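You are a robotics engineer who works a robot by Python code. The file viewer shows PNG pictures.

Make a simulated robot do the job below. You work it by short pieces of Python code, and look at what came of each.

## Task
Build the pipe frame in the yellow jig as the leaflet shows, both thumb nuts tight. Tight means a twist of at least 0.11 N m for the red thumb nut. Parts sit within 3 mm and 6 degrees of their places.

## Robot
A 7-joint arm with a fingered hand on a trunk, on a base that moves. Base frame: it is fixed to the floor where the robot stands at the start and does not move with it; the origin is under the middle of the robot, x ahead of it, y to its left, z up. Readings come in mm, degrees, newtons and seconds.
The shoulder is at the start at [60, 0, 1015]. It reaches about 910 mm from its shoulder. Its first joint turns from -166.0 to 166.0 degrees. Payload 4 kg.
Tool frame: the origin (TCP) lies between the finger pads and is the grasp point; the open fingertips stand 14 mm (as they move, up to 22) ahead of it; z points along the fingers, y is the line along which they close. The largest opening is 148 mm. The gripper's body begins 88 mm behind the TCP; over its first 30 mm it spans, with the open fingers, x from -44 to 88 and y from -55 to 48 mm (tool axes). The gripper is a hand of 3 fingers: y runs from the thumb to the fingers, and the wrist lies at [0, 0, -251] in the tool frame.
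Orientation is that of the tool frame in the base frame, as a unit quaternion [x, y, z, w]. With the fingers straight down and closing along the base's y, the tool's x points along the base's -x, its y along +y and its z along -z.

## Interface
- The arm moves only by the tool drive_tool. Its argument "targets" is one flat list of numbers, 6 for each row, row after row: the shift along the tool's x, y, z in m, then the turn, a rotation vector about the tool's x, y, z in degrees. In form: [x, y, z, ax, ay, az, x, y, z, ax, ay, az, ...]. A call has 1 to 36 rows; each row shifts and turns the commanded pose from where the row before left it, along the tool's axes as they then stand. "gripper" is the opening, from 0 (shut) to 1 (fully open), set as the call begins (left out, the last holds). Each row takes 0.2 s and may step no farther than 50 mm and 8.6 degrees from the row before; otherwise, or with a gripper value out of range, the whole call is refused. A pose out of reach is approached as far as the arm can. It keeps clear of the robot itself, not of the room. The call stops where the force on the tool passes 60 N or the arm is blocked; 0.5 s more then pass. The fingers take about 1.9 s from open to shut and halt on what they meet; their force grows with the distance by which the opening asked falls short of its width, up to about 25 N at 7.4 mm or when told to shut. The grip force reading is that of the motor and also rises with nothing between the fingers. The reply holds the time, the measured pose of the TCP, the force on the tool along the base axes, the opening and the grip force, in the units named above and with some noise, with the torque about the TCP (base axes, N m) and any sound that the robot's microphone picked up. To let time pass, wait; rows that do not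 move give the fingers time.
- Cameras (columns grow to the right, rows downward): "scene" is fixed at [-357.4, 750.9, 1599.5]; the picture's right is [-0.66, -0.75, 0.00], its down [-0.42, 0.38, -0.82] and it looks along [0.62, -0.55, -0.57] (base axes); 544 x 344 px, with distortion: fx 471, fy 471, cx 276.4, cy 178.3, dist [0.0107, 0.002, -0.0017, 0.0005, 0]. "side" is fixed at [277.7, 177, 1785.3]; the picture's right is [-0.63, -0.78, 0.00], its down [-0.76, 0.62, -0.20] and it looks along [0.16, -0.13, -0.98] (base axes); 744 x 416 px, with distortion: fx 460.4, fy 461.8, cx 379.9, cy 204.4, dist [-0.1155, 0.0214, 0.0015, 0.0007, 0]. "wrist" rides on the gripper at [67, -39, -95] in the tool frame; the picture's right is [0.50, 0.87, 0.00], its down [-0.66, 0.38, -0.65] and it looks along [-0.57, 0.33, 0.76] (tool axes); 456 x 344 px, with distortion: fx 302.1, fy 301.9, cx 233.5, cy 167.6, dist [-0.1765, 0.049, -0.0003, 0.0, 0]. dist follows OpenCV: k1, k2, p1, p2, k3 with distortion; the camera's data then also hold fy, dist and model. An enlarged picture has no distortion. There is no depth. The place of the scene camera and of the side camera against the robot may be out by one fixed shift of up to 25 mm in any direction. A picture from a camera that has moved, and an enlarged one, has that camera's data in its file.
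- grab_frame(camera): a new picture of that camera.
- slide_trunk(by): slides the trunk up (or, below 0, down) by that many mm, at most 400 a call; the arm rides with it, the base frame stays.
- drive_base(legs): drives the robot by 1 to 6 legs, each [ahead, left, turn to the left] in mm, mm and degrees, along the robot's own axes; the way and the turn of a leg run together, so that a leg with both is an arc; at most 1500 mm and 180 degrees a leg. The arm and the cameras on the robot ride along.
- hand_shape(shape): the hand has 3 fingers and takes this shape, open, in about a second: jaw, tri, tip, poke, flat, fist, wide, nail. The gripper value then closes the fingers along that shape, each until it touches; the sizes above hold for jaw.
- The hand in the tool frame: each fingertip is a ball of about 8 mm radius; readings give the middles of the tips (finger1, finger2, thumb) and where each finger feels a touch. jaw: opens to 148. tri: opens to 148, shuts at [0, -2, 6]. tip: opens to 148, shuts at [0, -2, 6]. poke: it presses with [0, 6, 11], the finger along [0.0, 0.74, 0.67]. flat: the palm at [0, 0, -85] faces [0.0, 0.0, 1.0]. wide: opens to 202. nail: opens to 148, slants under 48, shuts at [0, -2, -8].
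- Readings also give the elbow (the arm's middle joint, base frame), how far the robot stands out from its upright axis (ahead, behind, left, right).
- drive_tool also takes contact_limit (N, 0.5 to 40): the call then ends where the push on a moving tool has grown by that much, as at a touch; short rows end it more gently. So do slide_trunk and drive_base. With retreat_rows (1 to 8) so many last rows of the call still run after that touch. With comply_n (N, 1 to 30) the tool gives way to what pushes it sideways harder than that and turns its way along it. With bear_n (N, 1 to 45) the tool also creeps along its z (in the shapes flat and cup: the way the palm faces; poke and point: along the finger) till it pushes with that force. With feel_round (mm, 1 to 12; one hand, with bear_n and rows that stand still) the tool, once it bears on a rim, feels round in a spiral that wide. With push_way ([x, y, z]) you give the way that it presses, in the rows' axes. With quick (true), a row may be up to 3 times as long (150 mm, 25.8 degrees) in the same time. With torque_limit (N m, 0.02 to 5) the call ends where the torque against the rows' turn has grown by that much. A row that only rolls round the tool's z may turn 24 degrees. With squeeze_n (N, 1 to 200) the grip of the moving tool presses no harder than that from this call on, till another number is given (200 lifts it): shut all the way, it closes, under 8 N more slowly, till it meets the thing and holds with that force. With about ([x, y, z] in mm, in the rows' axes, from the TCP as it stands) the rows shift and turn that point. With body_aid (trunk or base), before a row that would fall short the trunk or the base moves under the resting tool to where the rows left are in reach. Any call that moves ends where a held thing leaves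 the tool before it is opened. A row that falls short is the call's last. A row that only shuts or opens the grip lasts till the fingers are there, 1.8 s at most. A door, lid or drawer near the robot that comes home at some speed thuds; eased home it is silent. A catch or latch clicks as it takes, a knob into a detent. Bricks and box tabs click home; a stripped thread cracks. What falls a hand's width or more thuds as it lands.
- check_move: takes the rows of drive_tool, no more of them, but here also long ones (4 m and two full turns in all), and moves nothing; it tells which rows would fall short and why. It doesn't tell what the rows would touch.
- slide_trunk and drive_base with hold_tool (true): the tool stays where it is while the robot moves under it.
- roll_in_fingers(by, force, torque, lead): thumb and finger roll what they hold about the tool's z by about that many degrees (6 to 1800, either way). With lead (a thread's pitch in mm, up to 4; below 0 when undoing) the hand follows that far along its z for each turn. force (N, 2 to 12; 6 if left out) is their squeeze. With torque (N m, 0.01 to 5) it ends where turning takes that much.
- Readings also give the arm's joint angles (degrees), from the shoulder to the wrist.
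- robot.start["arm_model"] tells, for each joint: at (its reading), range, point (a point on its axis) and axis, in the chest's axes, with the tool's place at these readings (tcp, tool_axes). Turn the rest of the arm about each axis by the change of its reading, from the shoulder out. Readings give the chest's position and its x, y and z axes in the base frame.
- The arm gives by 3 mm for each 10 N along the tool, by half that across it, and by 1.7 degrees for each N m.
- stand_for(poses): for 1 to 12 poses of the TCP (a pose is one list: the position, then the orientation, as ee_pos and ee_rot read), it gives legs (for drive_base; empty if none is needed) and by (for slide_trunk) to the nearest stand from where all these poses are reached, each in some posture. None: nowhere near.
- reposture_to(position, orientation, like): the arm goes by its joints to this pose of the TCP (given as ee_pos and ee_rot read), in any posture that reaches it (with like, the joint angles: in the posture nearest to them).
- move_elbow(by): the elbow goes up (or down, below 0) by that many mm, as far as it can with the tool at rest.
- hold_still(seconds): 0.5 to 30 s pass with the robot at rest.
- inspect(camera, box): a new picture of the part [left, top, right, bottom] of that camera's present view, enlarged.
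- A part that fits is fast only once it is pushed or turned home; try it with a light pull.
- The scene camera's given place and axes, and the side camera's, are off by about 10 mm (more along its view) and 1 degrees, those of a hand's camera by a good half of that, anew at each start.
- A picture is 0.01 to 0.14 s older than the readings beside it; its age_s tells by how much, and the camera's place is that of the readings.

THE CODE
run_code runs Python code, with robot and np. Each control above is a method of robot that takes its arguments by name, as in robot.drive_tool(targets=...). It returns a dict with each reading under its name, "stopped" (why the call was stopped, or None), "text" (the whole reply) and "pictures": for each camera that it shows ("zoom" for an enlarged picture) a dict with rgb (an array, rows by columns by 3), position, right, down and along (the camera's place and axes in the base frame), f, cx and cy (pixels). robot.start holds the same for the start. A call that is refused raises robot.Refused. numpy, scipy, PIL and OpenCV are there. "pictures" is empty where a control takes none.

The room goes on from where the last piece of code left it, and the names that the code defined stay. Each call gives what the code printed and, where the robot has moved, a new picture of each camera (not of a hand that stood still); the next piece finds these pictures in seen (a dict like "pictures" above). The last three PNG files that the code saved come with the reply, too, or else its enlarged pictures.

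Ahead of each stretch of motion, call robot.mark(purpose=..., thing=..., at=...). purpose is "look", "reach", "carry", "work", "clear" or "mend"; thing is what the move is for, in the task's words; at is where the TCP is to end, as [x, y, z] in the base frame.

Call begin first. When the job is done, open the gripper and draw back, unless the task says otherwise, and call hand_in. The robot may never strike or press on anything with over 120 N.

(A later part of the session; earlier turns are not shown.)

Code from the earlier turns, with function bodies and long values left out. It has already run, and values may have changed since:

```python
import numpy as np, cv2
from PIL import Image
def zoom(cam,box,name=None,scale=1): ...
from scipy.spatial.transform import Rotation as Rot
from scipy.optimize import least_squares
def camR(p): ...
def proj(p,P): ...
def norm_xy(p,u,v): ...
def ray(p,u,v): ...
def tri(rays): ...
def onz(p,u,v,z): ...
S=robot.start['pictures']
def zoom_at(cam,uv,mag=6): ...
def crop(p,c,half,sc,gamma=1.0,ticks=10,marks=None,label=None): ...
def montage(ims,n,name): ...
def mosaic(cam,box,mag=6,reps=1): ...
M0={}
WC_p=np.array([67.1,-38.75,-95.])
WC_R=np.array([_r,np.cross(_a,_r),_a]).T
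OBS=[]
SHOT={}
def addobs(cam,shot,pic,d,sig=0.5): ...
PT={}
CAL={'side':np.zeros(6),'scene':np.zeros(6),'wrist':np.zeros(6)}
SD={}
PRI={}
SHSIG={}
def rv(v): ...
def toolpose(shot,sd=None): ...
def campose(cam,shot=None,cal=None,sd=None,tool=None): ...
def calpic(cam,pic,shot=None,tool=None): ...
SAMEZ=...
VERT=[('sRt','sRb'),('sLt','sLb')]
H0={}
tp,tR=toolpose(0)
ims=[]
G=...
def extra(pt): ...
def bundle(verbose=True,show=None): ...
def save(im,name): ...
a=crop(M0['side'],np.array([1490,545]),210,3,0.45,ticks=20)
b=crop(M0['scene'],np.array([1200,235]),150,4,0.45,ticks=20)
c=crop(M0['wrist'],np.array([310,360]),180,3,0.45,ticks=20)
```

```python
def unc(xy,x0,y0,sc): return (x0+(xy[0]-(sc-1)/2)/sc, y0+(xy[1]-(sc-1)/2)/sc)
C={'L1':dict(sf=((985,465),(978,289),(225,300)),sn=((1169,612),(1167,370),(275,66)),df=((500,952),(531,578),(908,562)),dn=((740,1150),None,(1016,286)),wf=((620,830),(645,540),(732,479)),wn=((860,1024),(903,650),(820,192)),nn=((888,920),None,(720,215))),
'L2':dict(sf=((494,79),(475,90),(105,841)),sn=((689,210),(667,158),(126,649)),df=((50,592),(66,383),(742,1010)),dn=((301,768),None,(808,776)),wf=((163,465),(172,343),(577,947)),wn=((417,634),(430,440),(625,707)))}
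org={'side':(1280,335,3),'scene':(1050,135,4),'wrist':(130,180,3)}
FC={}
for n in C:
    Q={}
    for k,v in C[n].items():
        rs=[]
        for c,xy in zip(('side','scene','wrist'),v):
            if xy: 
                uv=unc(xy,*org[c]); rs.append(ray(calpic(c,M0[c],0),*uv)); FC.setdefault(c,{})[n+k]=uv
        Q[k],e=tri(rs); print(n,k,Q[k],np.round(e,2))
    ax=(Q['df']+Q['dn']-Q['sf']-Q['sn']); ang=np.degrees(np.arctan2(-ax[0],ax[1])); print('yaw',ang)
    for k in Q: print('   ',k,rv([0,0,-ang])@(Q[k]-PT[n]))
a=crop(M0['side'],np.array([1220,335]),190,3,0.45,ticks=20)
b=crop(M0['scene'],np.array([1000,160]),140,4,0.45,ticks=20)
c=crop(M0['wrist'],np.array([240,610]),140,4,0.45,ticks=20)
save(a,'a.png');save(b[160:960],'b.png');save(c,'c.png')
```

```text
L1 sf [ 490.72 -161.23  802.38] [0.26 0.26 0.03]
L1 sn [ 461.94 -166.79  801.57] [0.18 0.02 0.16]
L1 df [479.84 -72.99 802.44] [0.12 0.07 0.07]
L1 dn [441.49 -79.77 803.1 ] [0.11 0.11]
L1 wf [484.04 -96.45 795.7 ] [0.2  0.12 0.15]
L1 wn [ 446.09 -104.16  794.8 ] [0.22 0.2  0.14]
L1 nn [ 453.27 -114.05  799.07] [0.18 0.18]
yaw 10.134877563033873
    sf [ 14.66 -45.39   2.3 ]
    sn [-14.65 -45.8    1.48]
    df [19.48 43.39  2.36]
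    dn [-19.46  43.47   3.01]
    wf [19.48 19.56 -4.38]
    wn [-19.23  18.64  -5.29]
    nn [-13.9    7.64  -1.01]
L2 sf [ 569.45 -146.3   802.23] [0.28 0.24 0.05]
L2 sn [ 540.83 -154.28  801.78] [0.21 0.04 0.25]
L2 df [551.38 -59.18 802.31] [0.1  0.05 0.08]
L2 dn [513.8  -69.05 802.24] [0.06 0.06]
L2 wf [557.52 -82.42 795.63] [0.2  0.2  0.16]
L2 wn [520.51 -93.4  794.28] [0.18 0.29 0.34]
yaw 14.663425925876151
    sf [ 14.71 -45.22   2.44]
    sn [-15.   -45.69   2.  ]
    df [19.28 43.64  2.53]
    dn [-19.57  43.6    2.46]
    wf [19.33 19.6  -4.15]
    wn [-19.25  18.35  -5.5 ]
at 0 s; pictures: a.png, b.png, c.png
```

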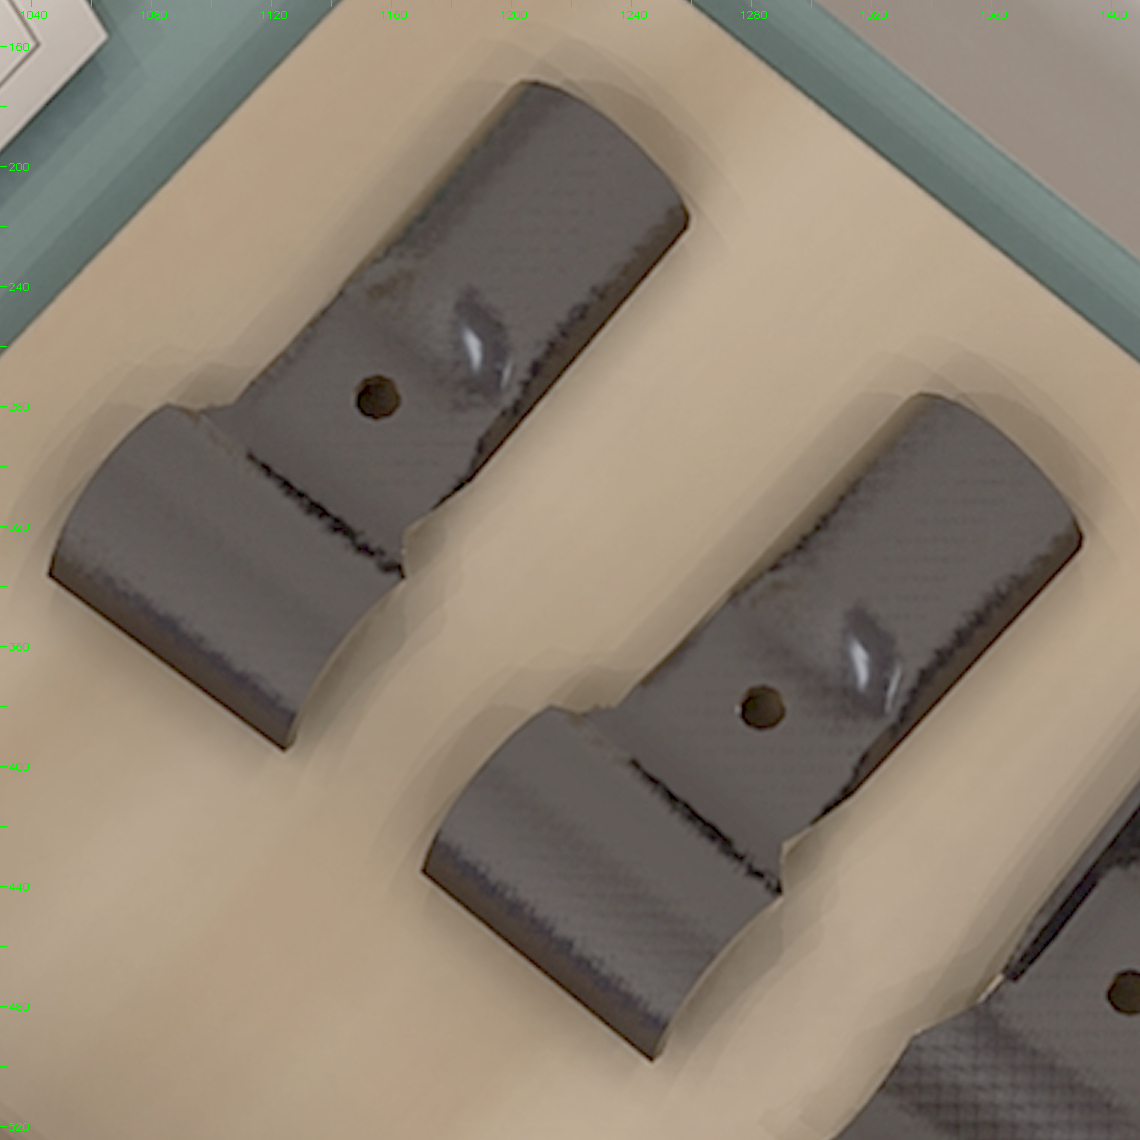

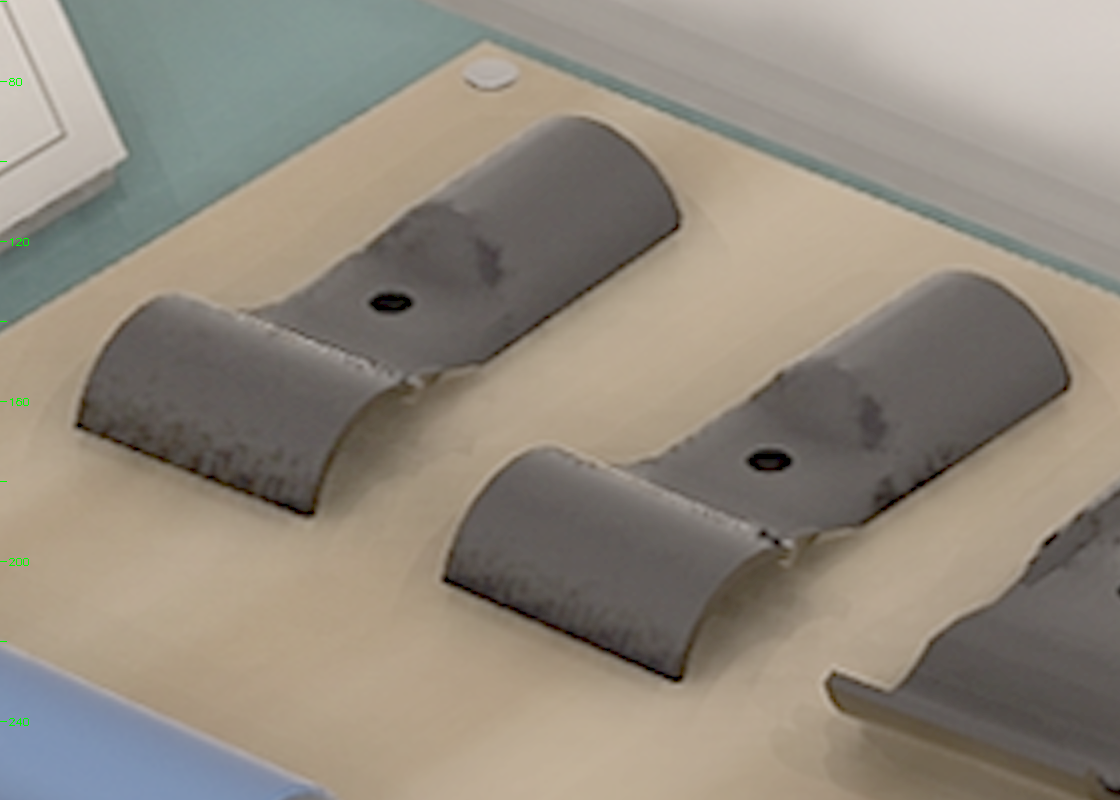

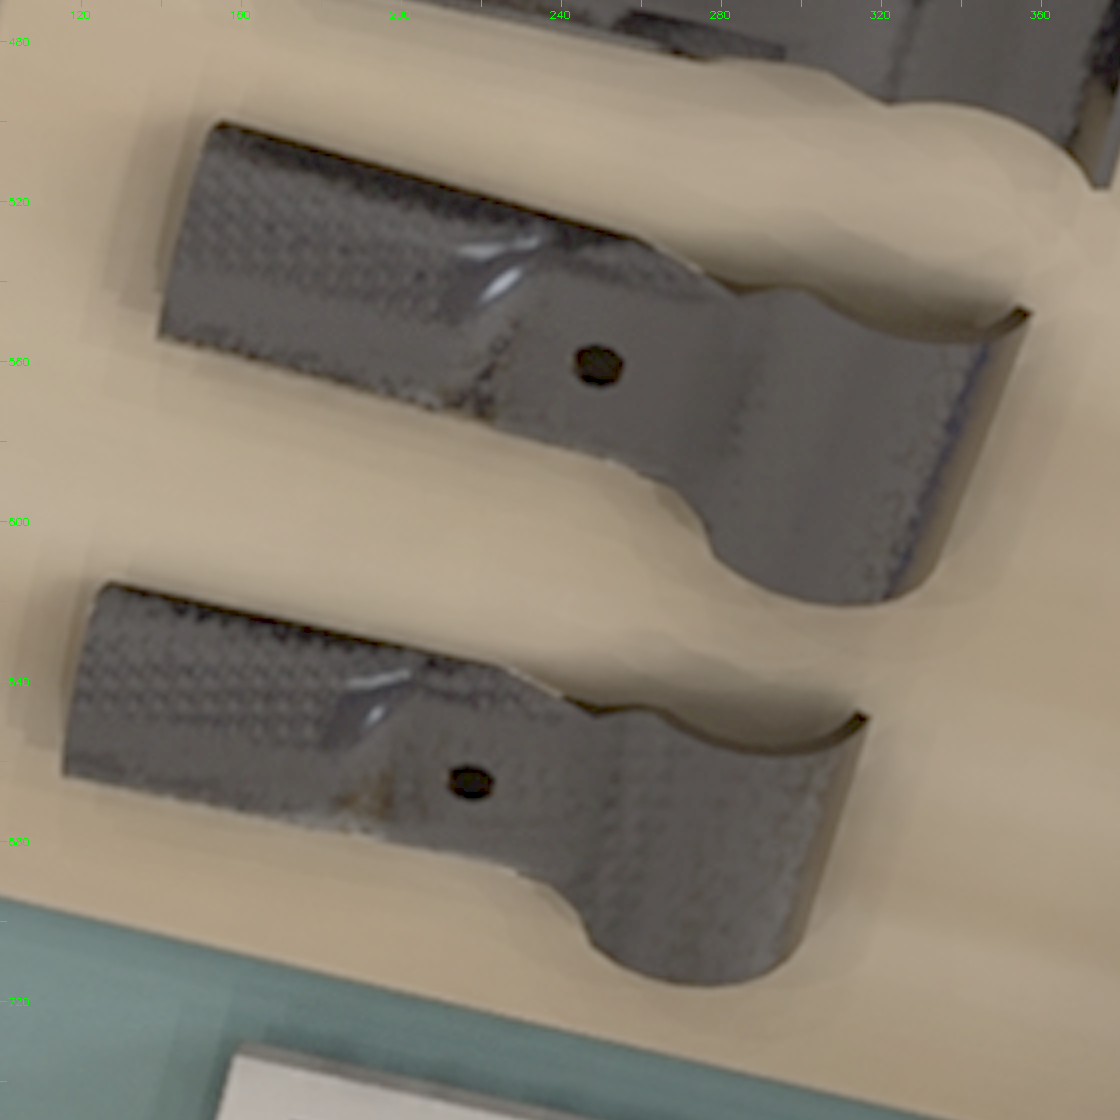

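```python
C2={'U1':dict(sn=((1083,545),(1070,385),(220,121)),df=((422,872),(443,580),None),dn=((654,1062),(682,680),(1030,314))),
'U2':dict(sn=((689,225),(680,227),(110,581)),df=((48,575),(76,425),None),dn=((287,751),(314,515),(870,718)))}
org={'side':(1030,145,3),'scene':(860,20+40,4),'wrist':(100,470,4)}
for n in C2:
    Q={}
    for k,v in C2[n].items():
        rs=[]
        for c,xy in zip(('side','scene','wrist'),v):
            if xy: 
                uv=unc(xy,*org[c]); rs.append(ray(calpic(c,M0[c],0),*uv)); FC.setdefault(c,{})[n+k]=uv
        Q[k],e=tri(rs); print(n,k,Q[k],np.round(e,2))
    ax=Q['df']-Q['dn']; ang=np.degrees(np.arctan2(ax[1],ax[0])); ax=Q['dn']-Q['sn']; ang2=np.degrees(np.arctan2(-ax[0],ax[1])-np.arctan2(4.7,89));print('yaw',ang,ang2)
    for k in Q: print('   ',k,rv([0,0,-ang2])@(Q[k]-PT[n]))
def jigframe():
    d=PT['sLt']-PT['sRt']; yaw=np.degrees(np.arctan2(-d[0],d[1])); o=(PT['sLb']+PT['sRb'])/2; return o,yaw
def ortho(pic,o,yaw,z,xr,yr,s=4,gamma=0.6,grid=10):
    # image: up = +x (jig), left = +y
    xs=np.arange(xr[1],xr[0],-1/s); ys=np.arange(yr[1],yr[0],-1/s)
    X,Y=np.meshgrid(xs,ys,indexing='ij'); P=np.c_[X.ravel(),Y.ravel(),np.full(X.size,z)]@rv([0,0,yaw]).T+o
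    uv=proj(pic,P).reshape(X.shape+(2,)).astype(np.float32)
    im=cv2.remap(pic['rgb'],uv[...,0],uv[...,1],cv2.INTER_CUBIC); im=(255*(im/255.)**gamma).astype(np.uint8)
    ov=im.copy()
    if grid:
        for x in np.arange(np.ceil(xr[0]/grid)*grid,xr[1],grid):
            v=int(round((xr[1]-x)*s)); cv2.line(ov,(0,v),(im.shape[1],v),(0,255,0),1)
        for y in np.arange(np.ceil(yr[0]/grid)*grid,yr[1],grid):
            u=int(round((yr[1]-y)*s)); cv2.line(ov,(u,0),(u,im.shape[0]),(0,255,0),1)
        im=cv2.addWeighted(im,0.82,ov,0.18,0)
        for x in np.arange(np.ceil(xr[0]/grid)*grid,xr[1],grid):
            if round(x/grid)%2==0: cv2.putText(im,'%g'%x,(2,int((xr[1]-x)*s)+4),0,0.4,(255,255,255),1)
        for y in np.arange(np.ceil(yr[0]/grid)*grid,yr[1],grid):
            if round(y/grid)%2==0: cv2.putText(im,'%g'%y,(int((yr[1]-y)*s)-10,12),0,0.4,(255,255,255),1)
    return im
JO,JY=jigframe(); print(JO,JY)
save(ortho(calpic('side',M0['side']),JO,JY,14,(-130,130),(-150,150),5),'a.png')
save(crop(M0['scene'],np.array([720,560]),260,3,0.6,ticks=20)[200:1150],'b.png')
save(ortho(calpic('side',M0['side']),JO,JY,13,(-130,190),(-500,-130),4),'c.png')
```

```text
U1 sn [ 596.83 -142.21  792.24] [0.09 0.06 0.07]
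U1 df [615.19 -48.68 791.81] [0.02 0.02]
U1 dn [576.5  -55.92 792.21] [0.32 0.53 0.43]
yaw 10.587843431434408 10.237664073972688
    sn [-15.31 -45.04  -4.17]
    df [19.37 43.74 -4.6 ]
    dn [-19.99  43.5   -4.2 ]
U2 sn [ 663.46 -130.62  791.81] [0.21 0.11 0.14]
U2 df [677.06 -36.45 791.94] [0.06 0.06]
U2 dn [638.54 -45.49 792.43] [0.24 0.49 0.3 ]
yaw 13.211417696647796 13.293813130530799
    sn [-15.28 -44.93  -4.74]
    df [19.6  43.59 -4.6 ]
    dn [-19.96  43.65  -4.11]
[480.38 316.07 793.21] 10.146666198340043
at 0 s; pictures: a.png, b.png, c.png
```

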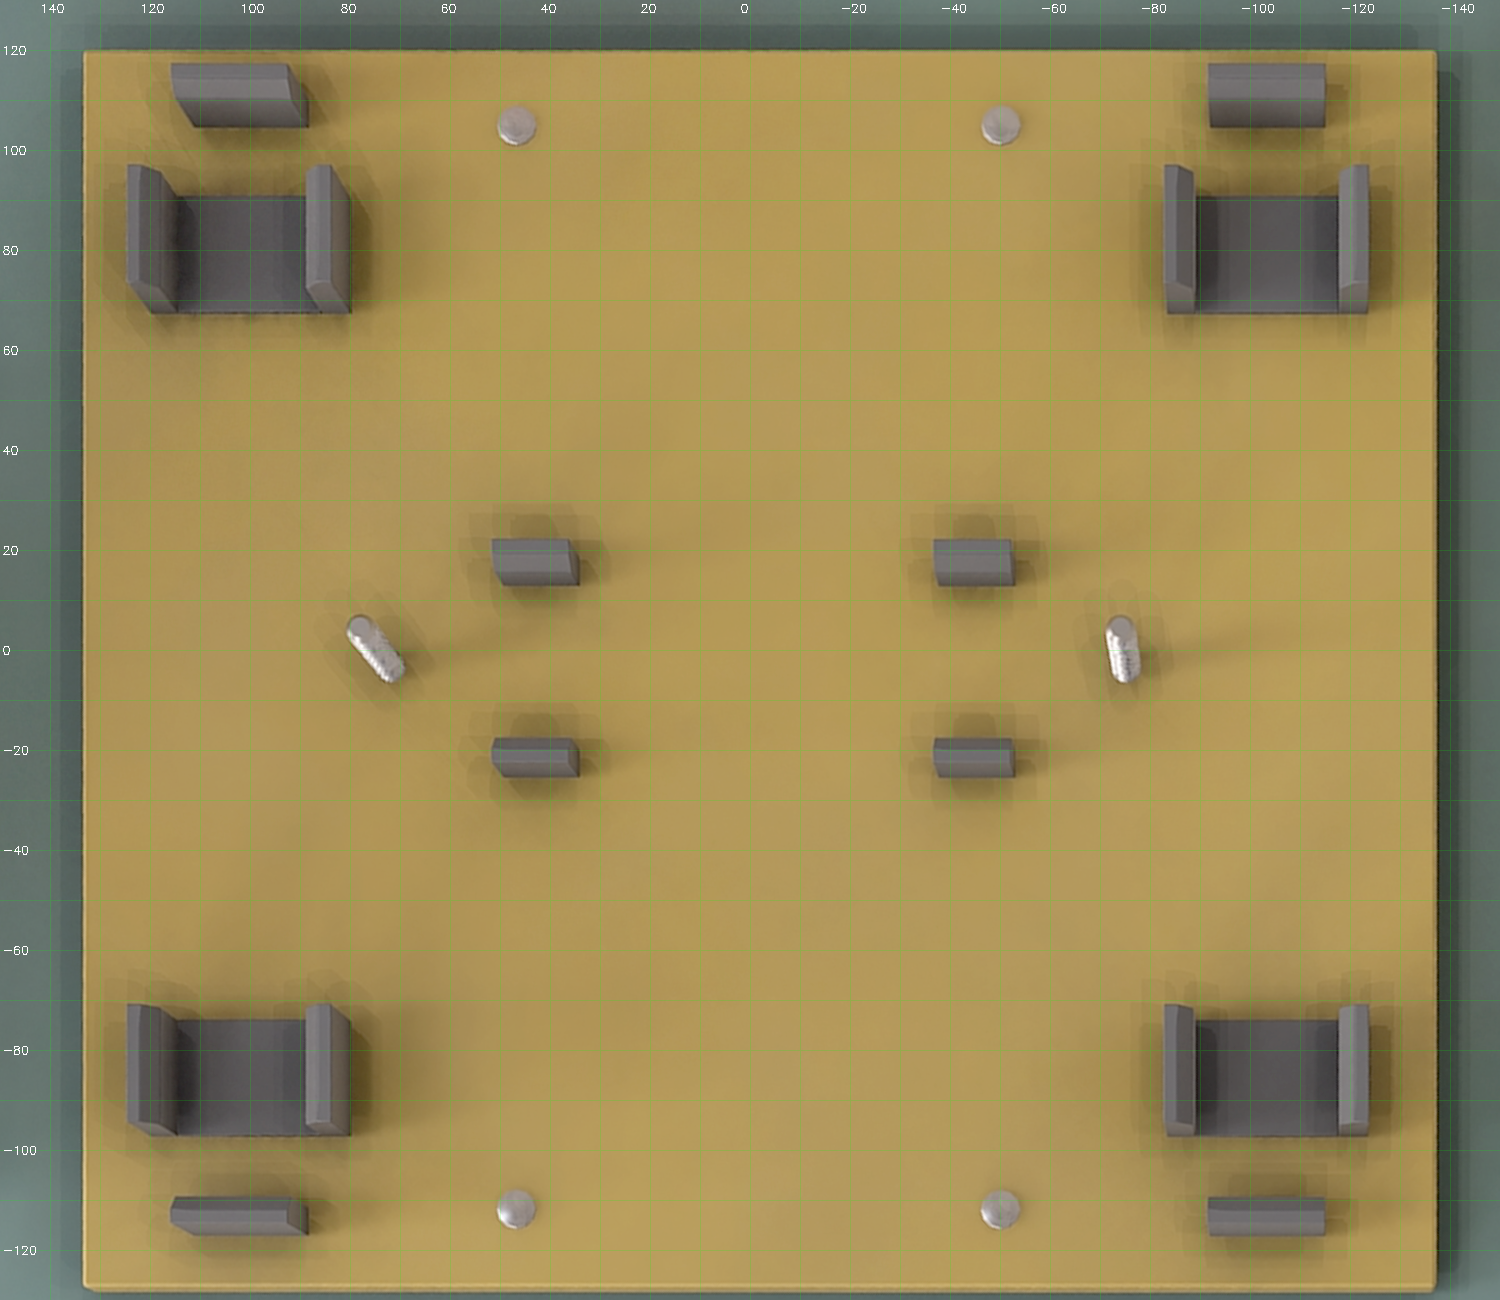

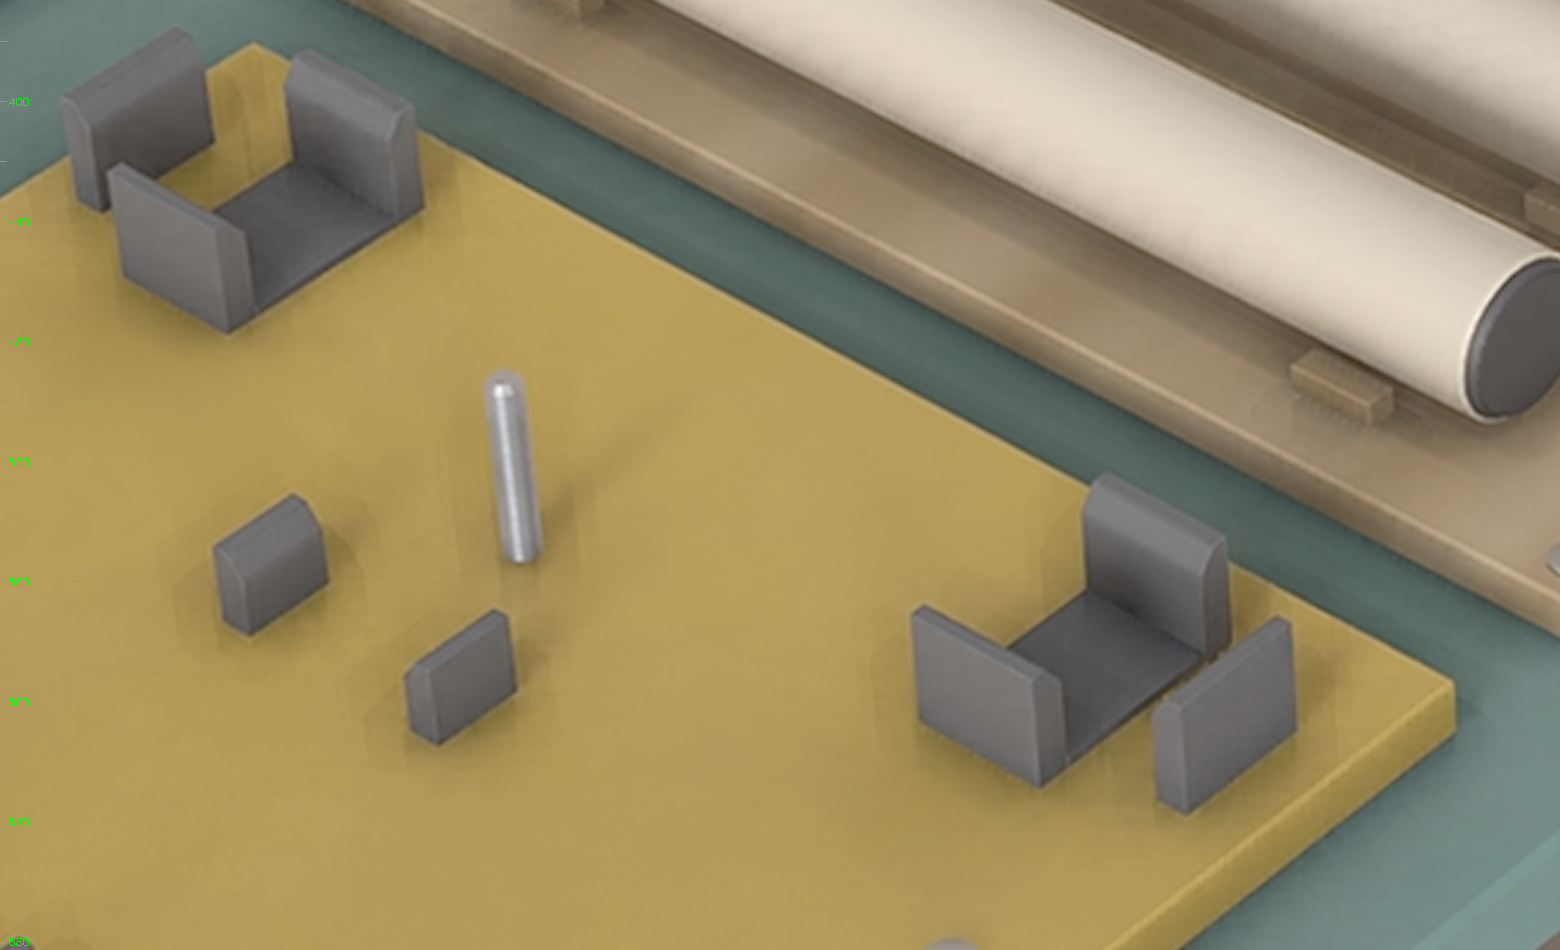

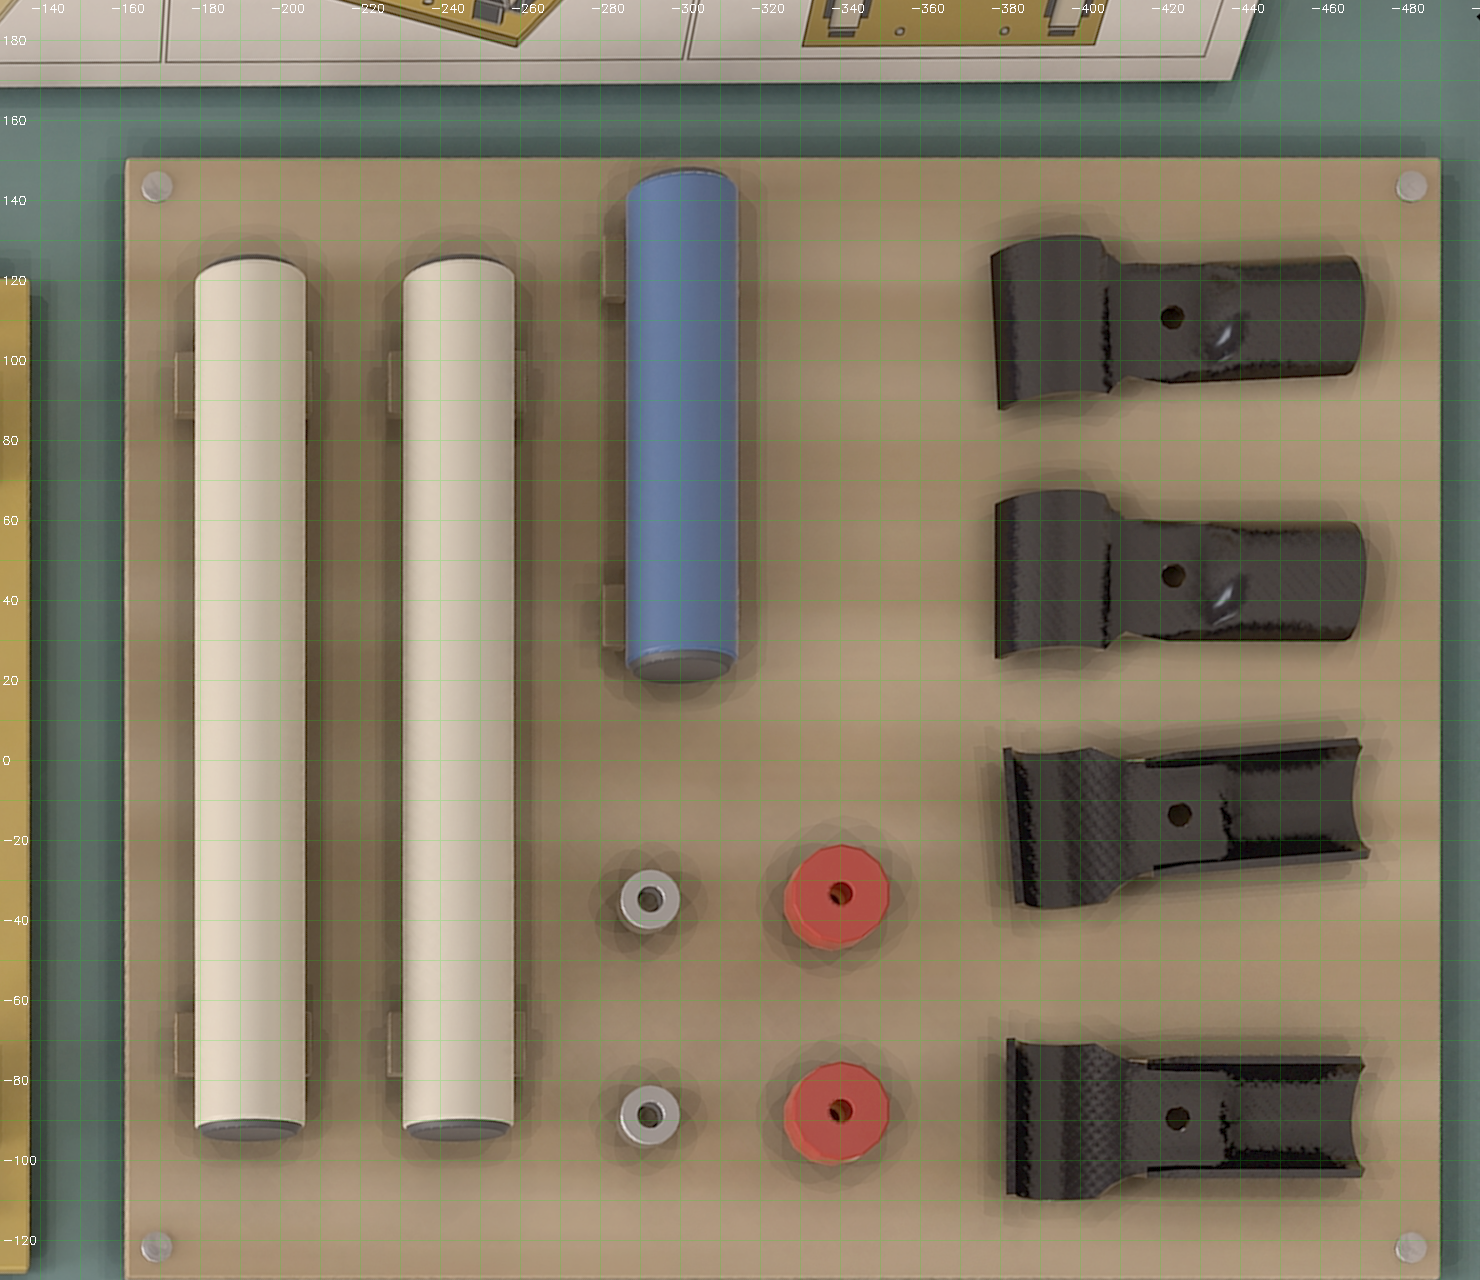

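```python
def tojig(P): return (np.array(P,float)-JO)@rv([0,0,JY])
def fromjig(p): return JO+rv([0,0,JY])@np.array(p,float)
sd_=calpic('side',M0['side']); sc_=calpic('scene',M0['scene'])
for uv in [(1600,915),(1840,1120)]: print('skirting foot',tojig(onz(sd_,*uv,0)))
for a,b in [((1065,157),(891,101)),((322,937),(297,455))]: P,e=tri([ray(sd_,*a),ray(sc_,*b)]); print('leaflet low',tojig(P),e)
P,e=tri([ray(calpic('side',S['side']),105,112),ray(calpic('scene',S['scene']),93,101)]); print('leaflet top left',tojig(P),e)
P,e=tri([ray(sd_,1824,565),ray(sc_,1459,260)]); print('bench corner',tojig(P),e)
for n,a,b in [('guide top',(722.5,1232),(626.5,570)),('cradle top',(902,1262),(764.5,569))]: P,e=tri([ray(sd_,*a),ray(sc_,*b)]); print(n,tojig(P),e)
R0=Rot.from_quat([0,1,0,0]).as_matrix()
def Ryaw(psi): return rv([0,0,psi])@R0
def quat(R): return list(Rot.from_matrix(R).as_quat())
CMD={'p':np.array([374.5,-139.0,1104.8]),'R':R0.copy(),'psi':0.0}
def rows_from(poses):
    p,R=CMD['p'],CMD['R']; out=[]
    for q,Q in poses:
        out+=list(R.T@(q-p)/1000)+list(np.degrees(Rot.from_matrix(R.T@Q).as_rotvec())); p,R=q,Q
    return [float(x) for x in out]
def plan(wps,vmax=40,wmax=8.0,blend=25,nmin=2,turn=(0,1)):
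    # wps: list of positions, last one (pos,psi); corners are rounded; eased speed; the yaw turns in the share `turn` of the way
    P=[CMD['p']]+[np.array(w,float) for w in wps[:-1]]+[np.array(wps[-1][0],float)]; psi1=wps[-1][1]; psi0=CMD['psi']
    pts=[P[0]]
    for i in range(1,len(P)-1):
        a,b,c=P[i-1],P[i],P[i+1]; la,lc=np.linalg.norm(a-b),np.linalg.norm(c-b)
        A=b+(a-b)*min(blend,la*0.5)/la; Cc=b+(c-b)*min(blend,lc*0.5)/lc
        for t in np.linspace(0,1,12): pts.append((1-t)**2*A+2*t*(1-t)*b+t*t*Cc)
    pts.append(P[-1]); pts=np.array(pts); s=np.r_[0,np.cumsum(np.linalg.norm(np.diff(pts,axis=0),axis=1))]; L=max(s[-1],1e-9)
    u=np.linspace(0,1,2001); w=np.clip((u-turn[0])/(turn[1]-turn[0]),0,1); ps=psi0+(psi1-psi0)*w
    cost=np.r_[0,np.cumsum(np.maximum(np.diff(u)*L/vmax,np.abs(np.diff(ps))/wmax))]; T=max(cost[-1],1e-9)
    for n in range(nmin,200):
        v=np.minimum(1,np.minimum(np.arange(n)+1,n-np.arange(n))/3.0)
        if v.sum()>=T: break
    cs=np.cumsum(v)/v.sum()*T; uu=np.interp(cs,cost,u) if cost[-1]>1e-9 else np.linspace(0,1,n+1)[1:]
    poses=[(np.array([np.interp(x*L,s,pts[:,k]) for k in range(3)]),Ryaw(np.interp(x,u,ps))) for x in uu]
    return poses,psi1
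for nm,w in [('spA',[(PT['spA']+[0,0,70],10)]),('U2',[(fromjig([110,-400,15]),-167)]),('left pipe',[(fromjig([0,110,20]),-170)])]:
    poses,_=plan(w); print(nm,len(poses),robot.check_move(targets=rows_from(poses))['text'])
```

```text
skirting foot [-123.36 -537.44 -793.21]
skirting foot [-331.42 -534.62 -793.21]
leaflet low [ 178.69 -444.33   -7.16] [0.03504156750001242, 0.035041567499915126]
leaflet low [176.06 -31.08  -5.9 ] [0.5303185198240113, 0.5303185198240113]
leaflet top left [325.9  -32.71 248.73] [0.1955932986918298, 0.195593298691923]
bench corner [-151.76 -509.65  -11.13] [0.248525957260152, 0.2485259572600032]
guide top [-17.3  -51.86  12.52] [2.424699035372057, 2.424699035371963]
cradle top [-71.68 -84.26  19.57] [0.18971109298697386, 0.1897110929869883]
spA 10 every row is in reach
fingertips at the last pose, as now bent (base frame): [[368.0, 40.0, 869.0], [508.0, 65.0, 869.0], [459.0, -69.0, 869.0]]
U2 23 every row is in reach
fingertips at the last pose, as now bent (base frame): [[737.0, -82.0, 803.0], [599.0, -114.0, 803.0], [641.0, 21.0, 803.0]]
left pipe 24 every row is in reach
fingertips at the last pose, as now bent (base frame): [[538.0, 396.0, 807.0], [398.0, 372.0, 807.0], [447.0, 505.0, 807.0]]
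at 0 s; pictures: scene, wrist, side
```

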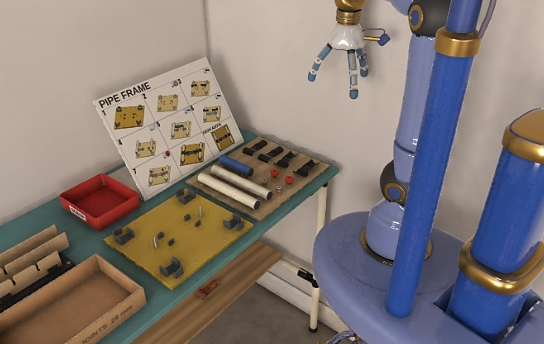

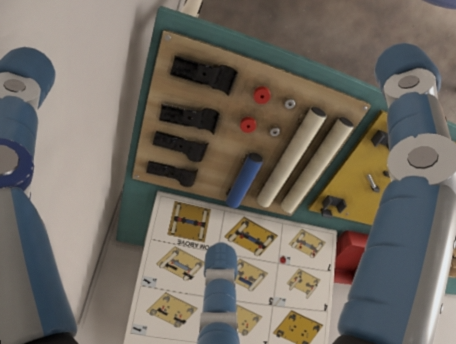

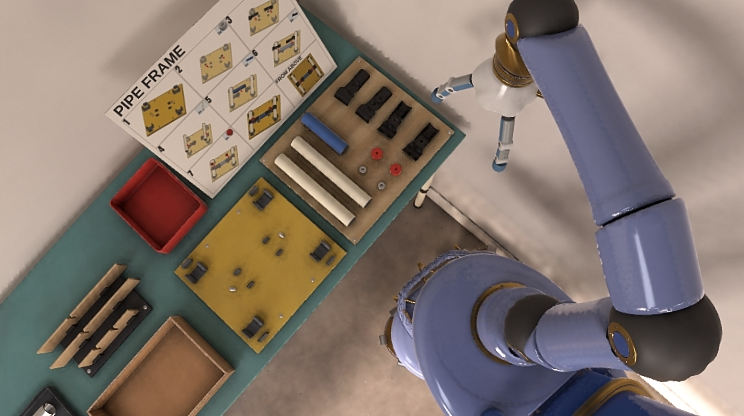

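```python
LOG=[]
def brief(r):
    keys=['t','ee_pos','force','ft_torque','width','grasp_force','fingertips','joint angles']
    print('stopped:',r['stopped']); print(r['text'])
def drive(poses,psi,quiet=False,**kw):
    r=robot.drive_tool(targets=rows_from(poses),**kw)
    CMD.update(p=poses[-1][0].copy(),R=poses[-1][1].copy(),psi=psi); LOG.append(r); globals()['last']=r
    if not quiet:
        print(r['text']); print('cmd',CMD['p'],'meas-cmd',np.array(r['ee_pos'])-CMD['p'],'rot',np.degrees(Rot.from_matrix(Rot.from_quat(r['ee_rot']).as_matrix()@CMD['R'].T).as_rotvec()))
    return r
def go(wps,vmax=40,wmax=8.0,blend=25,nmin=2,turn=(0,1),**kw):
    poses,psi=plan(wps,vmax,wmax,blend,nmin,turn); return drive(poses,psi,**kw)
tgt=PT['spA']+[0,0,60]
robot.mark(purpose='reach',thing='first spacer',at=[float(x) for x in PT['spA']])
r=robot.hand_shape(shape='tip'); print(r['text'])
r=go([tgt+[0,0,50],(tgt,10.15)],blend=50,gripper=26/148)
print({k:(v['position'] if 'position' in v else None) for k,v in r['pictures'].items()})
```

```text
t: 0.9
ee_pos: [374.4, -138.2, 1104.5]
ee_rot: [0.0, 1.0, 0.0, 0.0]
force: [-0.7, -0.3, -0.4]
ft_torque: [-0.03, -0.01, -0.03]
width: 148.0
grasp_force: 0.0
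shape: tip
fingertips: [[70.8, 41.4, 5.9], [-70.8, 40.8, 6.0], [0.2, -81.6, 6.8]]
joint angles: [-7.2, -3.5, -29.4, 99.0, -1.8, 84.1, -112.0]
elbow: [73.9, -16.0, 1352.2]
trunk travel left (down, up): [-450.0, 140.0]
robot x, y, heading: [1.9, 1.6, -0.1]
stands out: [457.0, 350.0, 329.0, 315.0]
chest position: [-0.5, -0.3, 1015.1]
chest axes: [[1.0, 0.0, 0.0], [0.0, 1.0, 0.0], [0.0, 0.0, 1.0]]
t: 3.4
ee_pos: [443.0, 13.2, 864.8]
ee_rot: [-0.087, 0.996, -0.001, -0.003]
force: [0.4, 0.6, 0.2]
ft_torque: [0.01, -0.01, -0.02]
width: 27.7
grasp_force: 0.0
shape: tip
fingertips: [[13.2, 8.5, 3.8], [-13.1, 8.1, 4.6], [0.2, -21.2, 5.3]]
joint angles: [-15.4, 18.1, -15.4, 119.0, 6.8, 44.0, -104.2]
elbow: [197.0, 24.3, 1324.4]
joints allow a turn about the tool's z of: [330.0, -80.0]
trunk travel left (down, up): [-450.0, 140.0]
robot x, y, heading: [1.9, 1.6, -0.1]
stands out: [496.0, 350.0, 329.0, 315.0]
chest position: [-0.6, -0.3, 1015.1]
chest axes: [[1.0, 0.0, 0.0001], [0.0, 1.0, 0.0], [-0.0001, 0.0, 1.0]]
cmd [444.92  12.34 864.55] meas-cmd [-1.92  0.86  0.25] rot [-0.14  0.33 -0.17]
{}
at 3 s; pictures: scene, wrist, side
```

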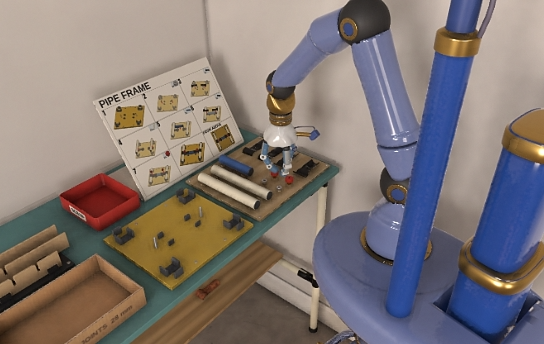

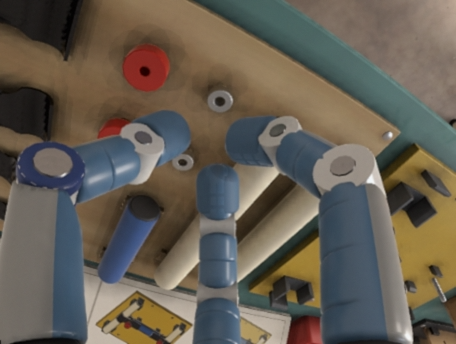

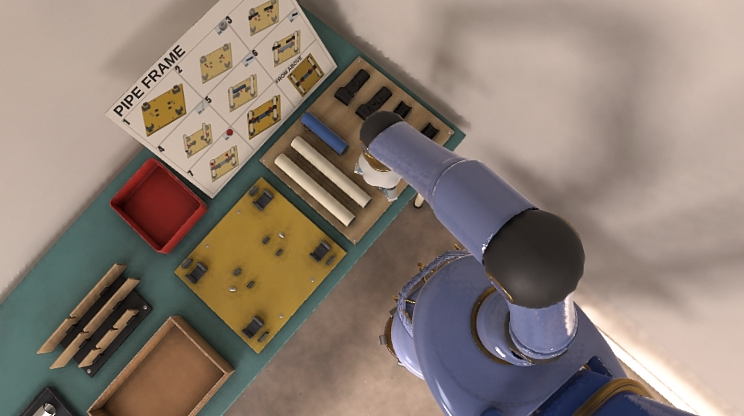

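```python
np.set_printoptions(precision=3)
for rr,pw in ((robot.start,S['wrist']),(last,seen['wrist'])):
    R=Rot.from_quat(rr['ee_rot']).as_matrix(); print(rr['ee_pos'],rr['ee_rot'],R.T@(pw['position']-rr['ee_pos']),np.degrees(Rot.from_matrix(R.T@camR(pw)@WC_R.T).as_rotvec()))
np.set_printoptions(precision=2)
W1=mosaic('wrist',[20,30,456,330],mag=4); save(W1['rgb'],'a.png')
H1=mosaic('scene',[245,95,330,200]); save(cv2.resize(H1['rgb'],None,fx=2,fy=2,interpolation=cv2.INTER_CUBIC),'b.png')
K1=zoom_at('side',(380,175)); save(cv2.resize(K1['rgb'],None,fx=2,fy=2,interpolation=cv2.INTER_CUBIC),'c.png')
```

```text
[374.4, -138.1, 1104.5] [0.0, 1.0, 0.0, 0.0] [ 66.6 -40.7 -93.4] [ 0.078 -0.037  0.062]
[443.0, 13.2, 864.8] [-0.087, 0.996, -0.001, -0.003] [ 67.536 -39.626 -93.328] [-0.12   0.053 -0.002]
at 3 s; pictures: a.png, b.png, c.png
```

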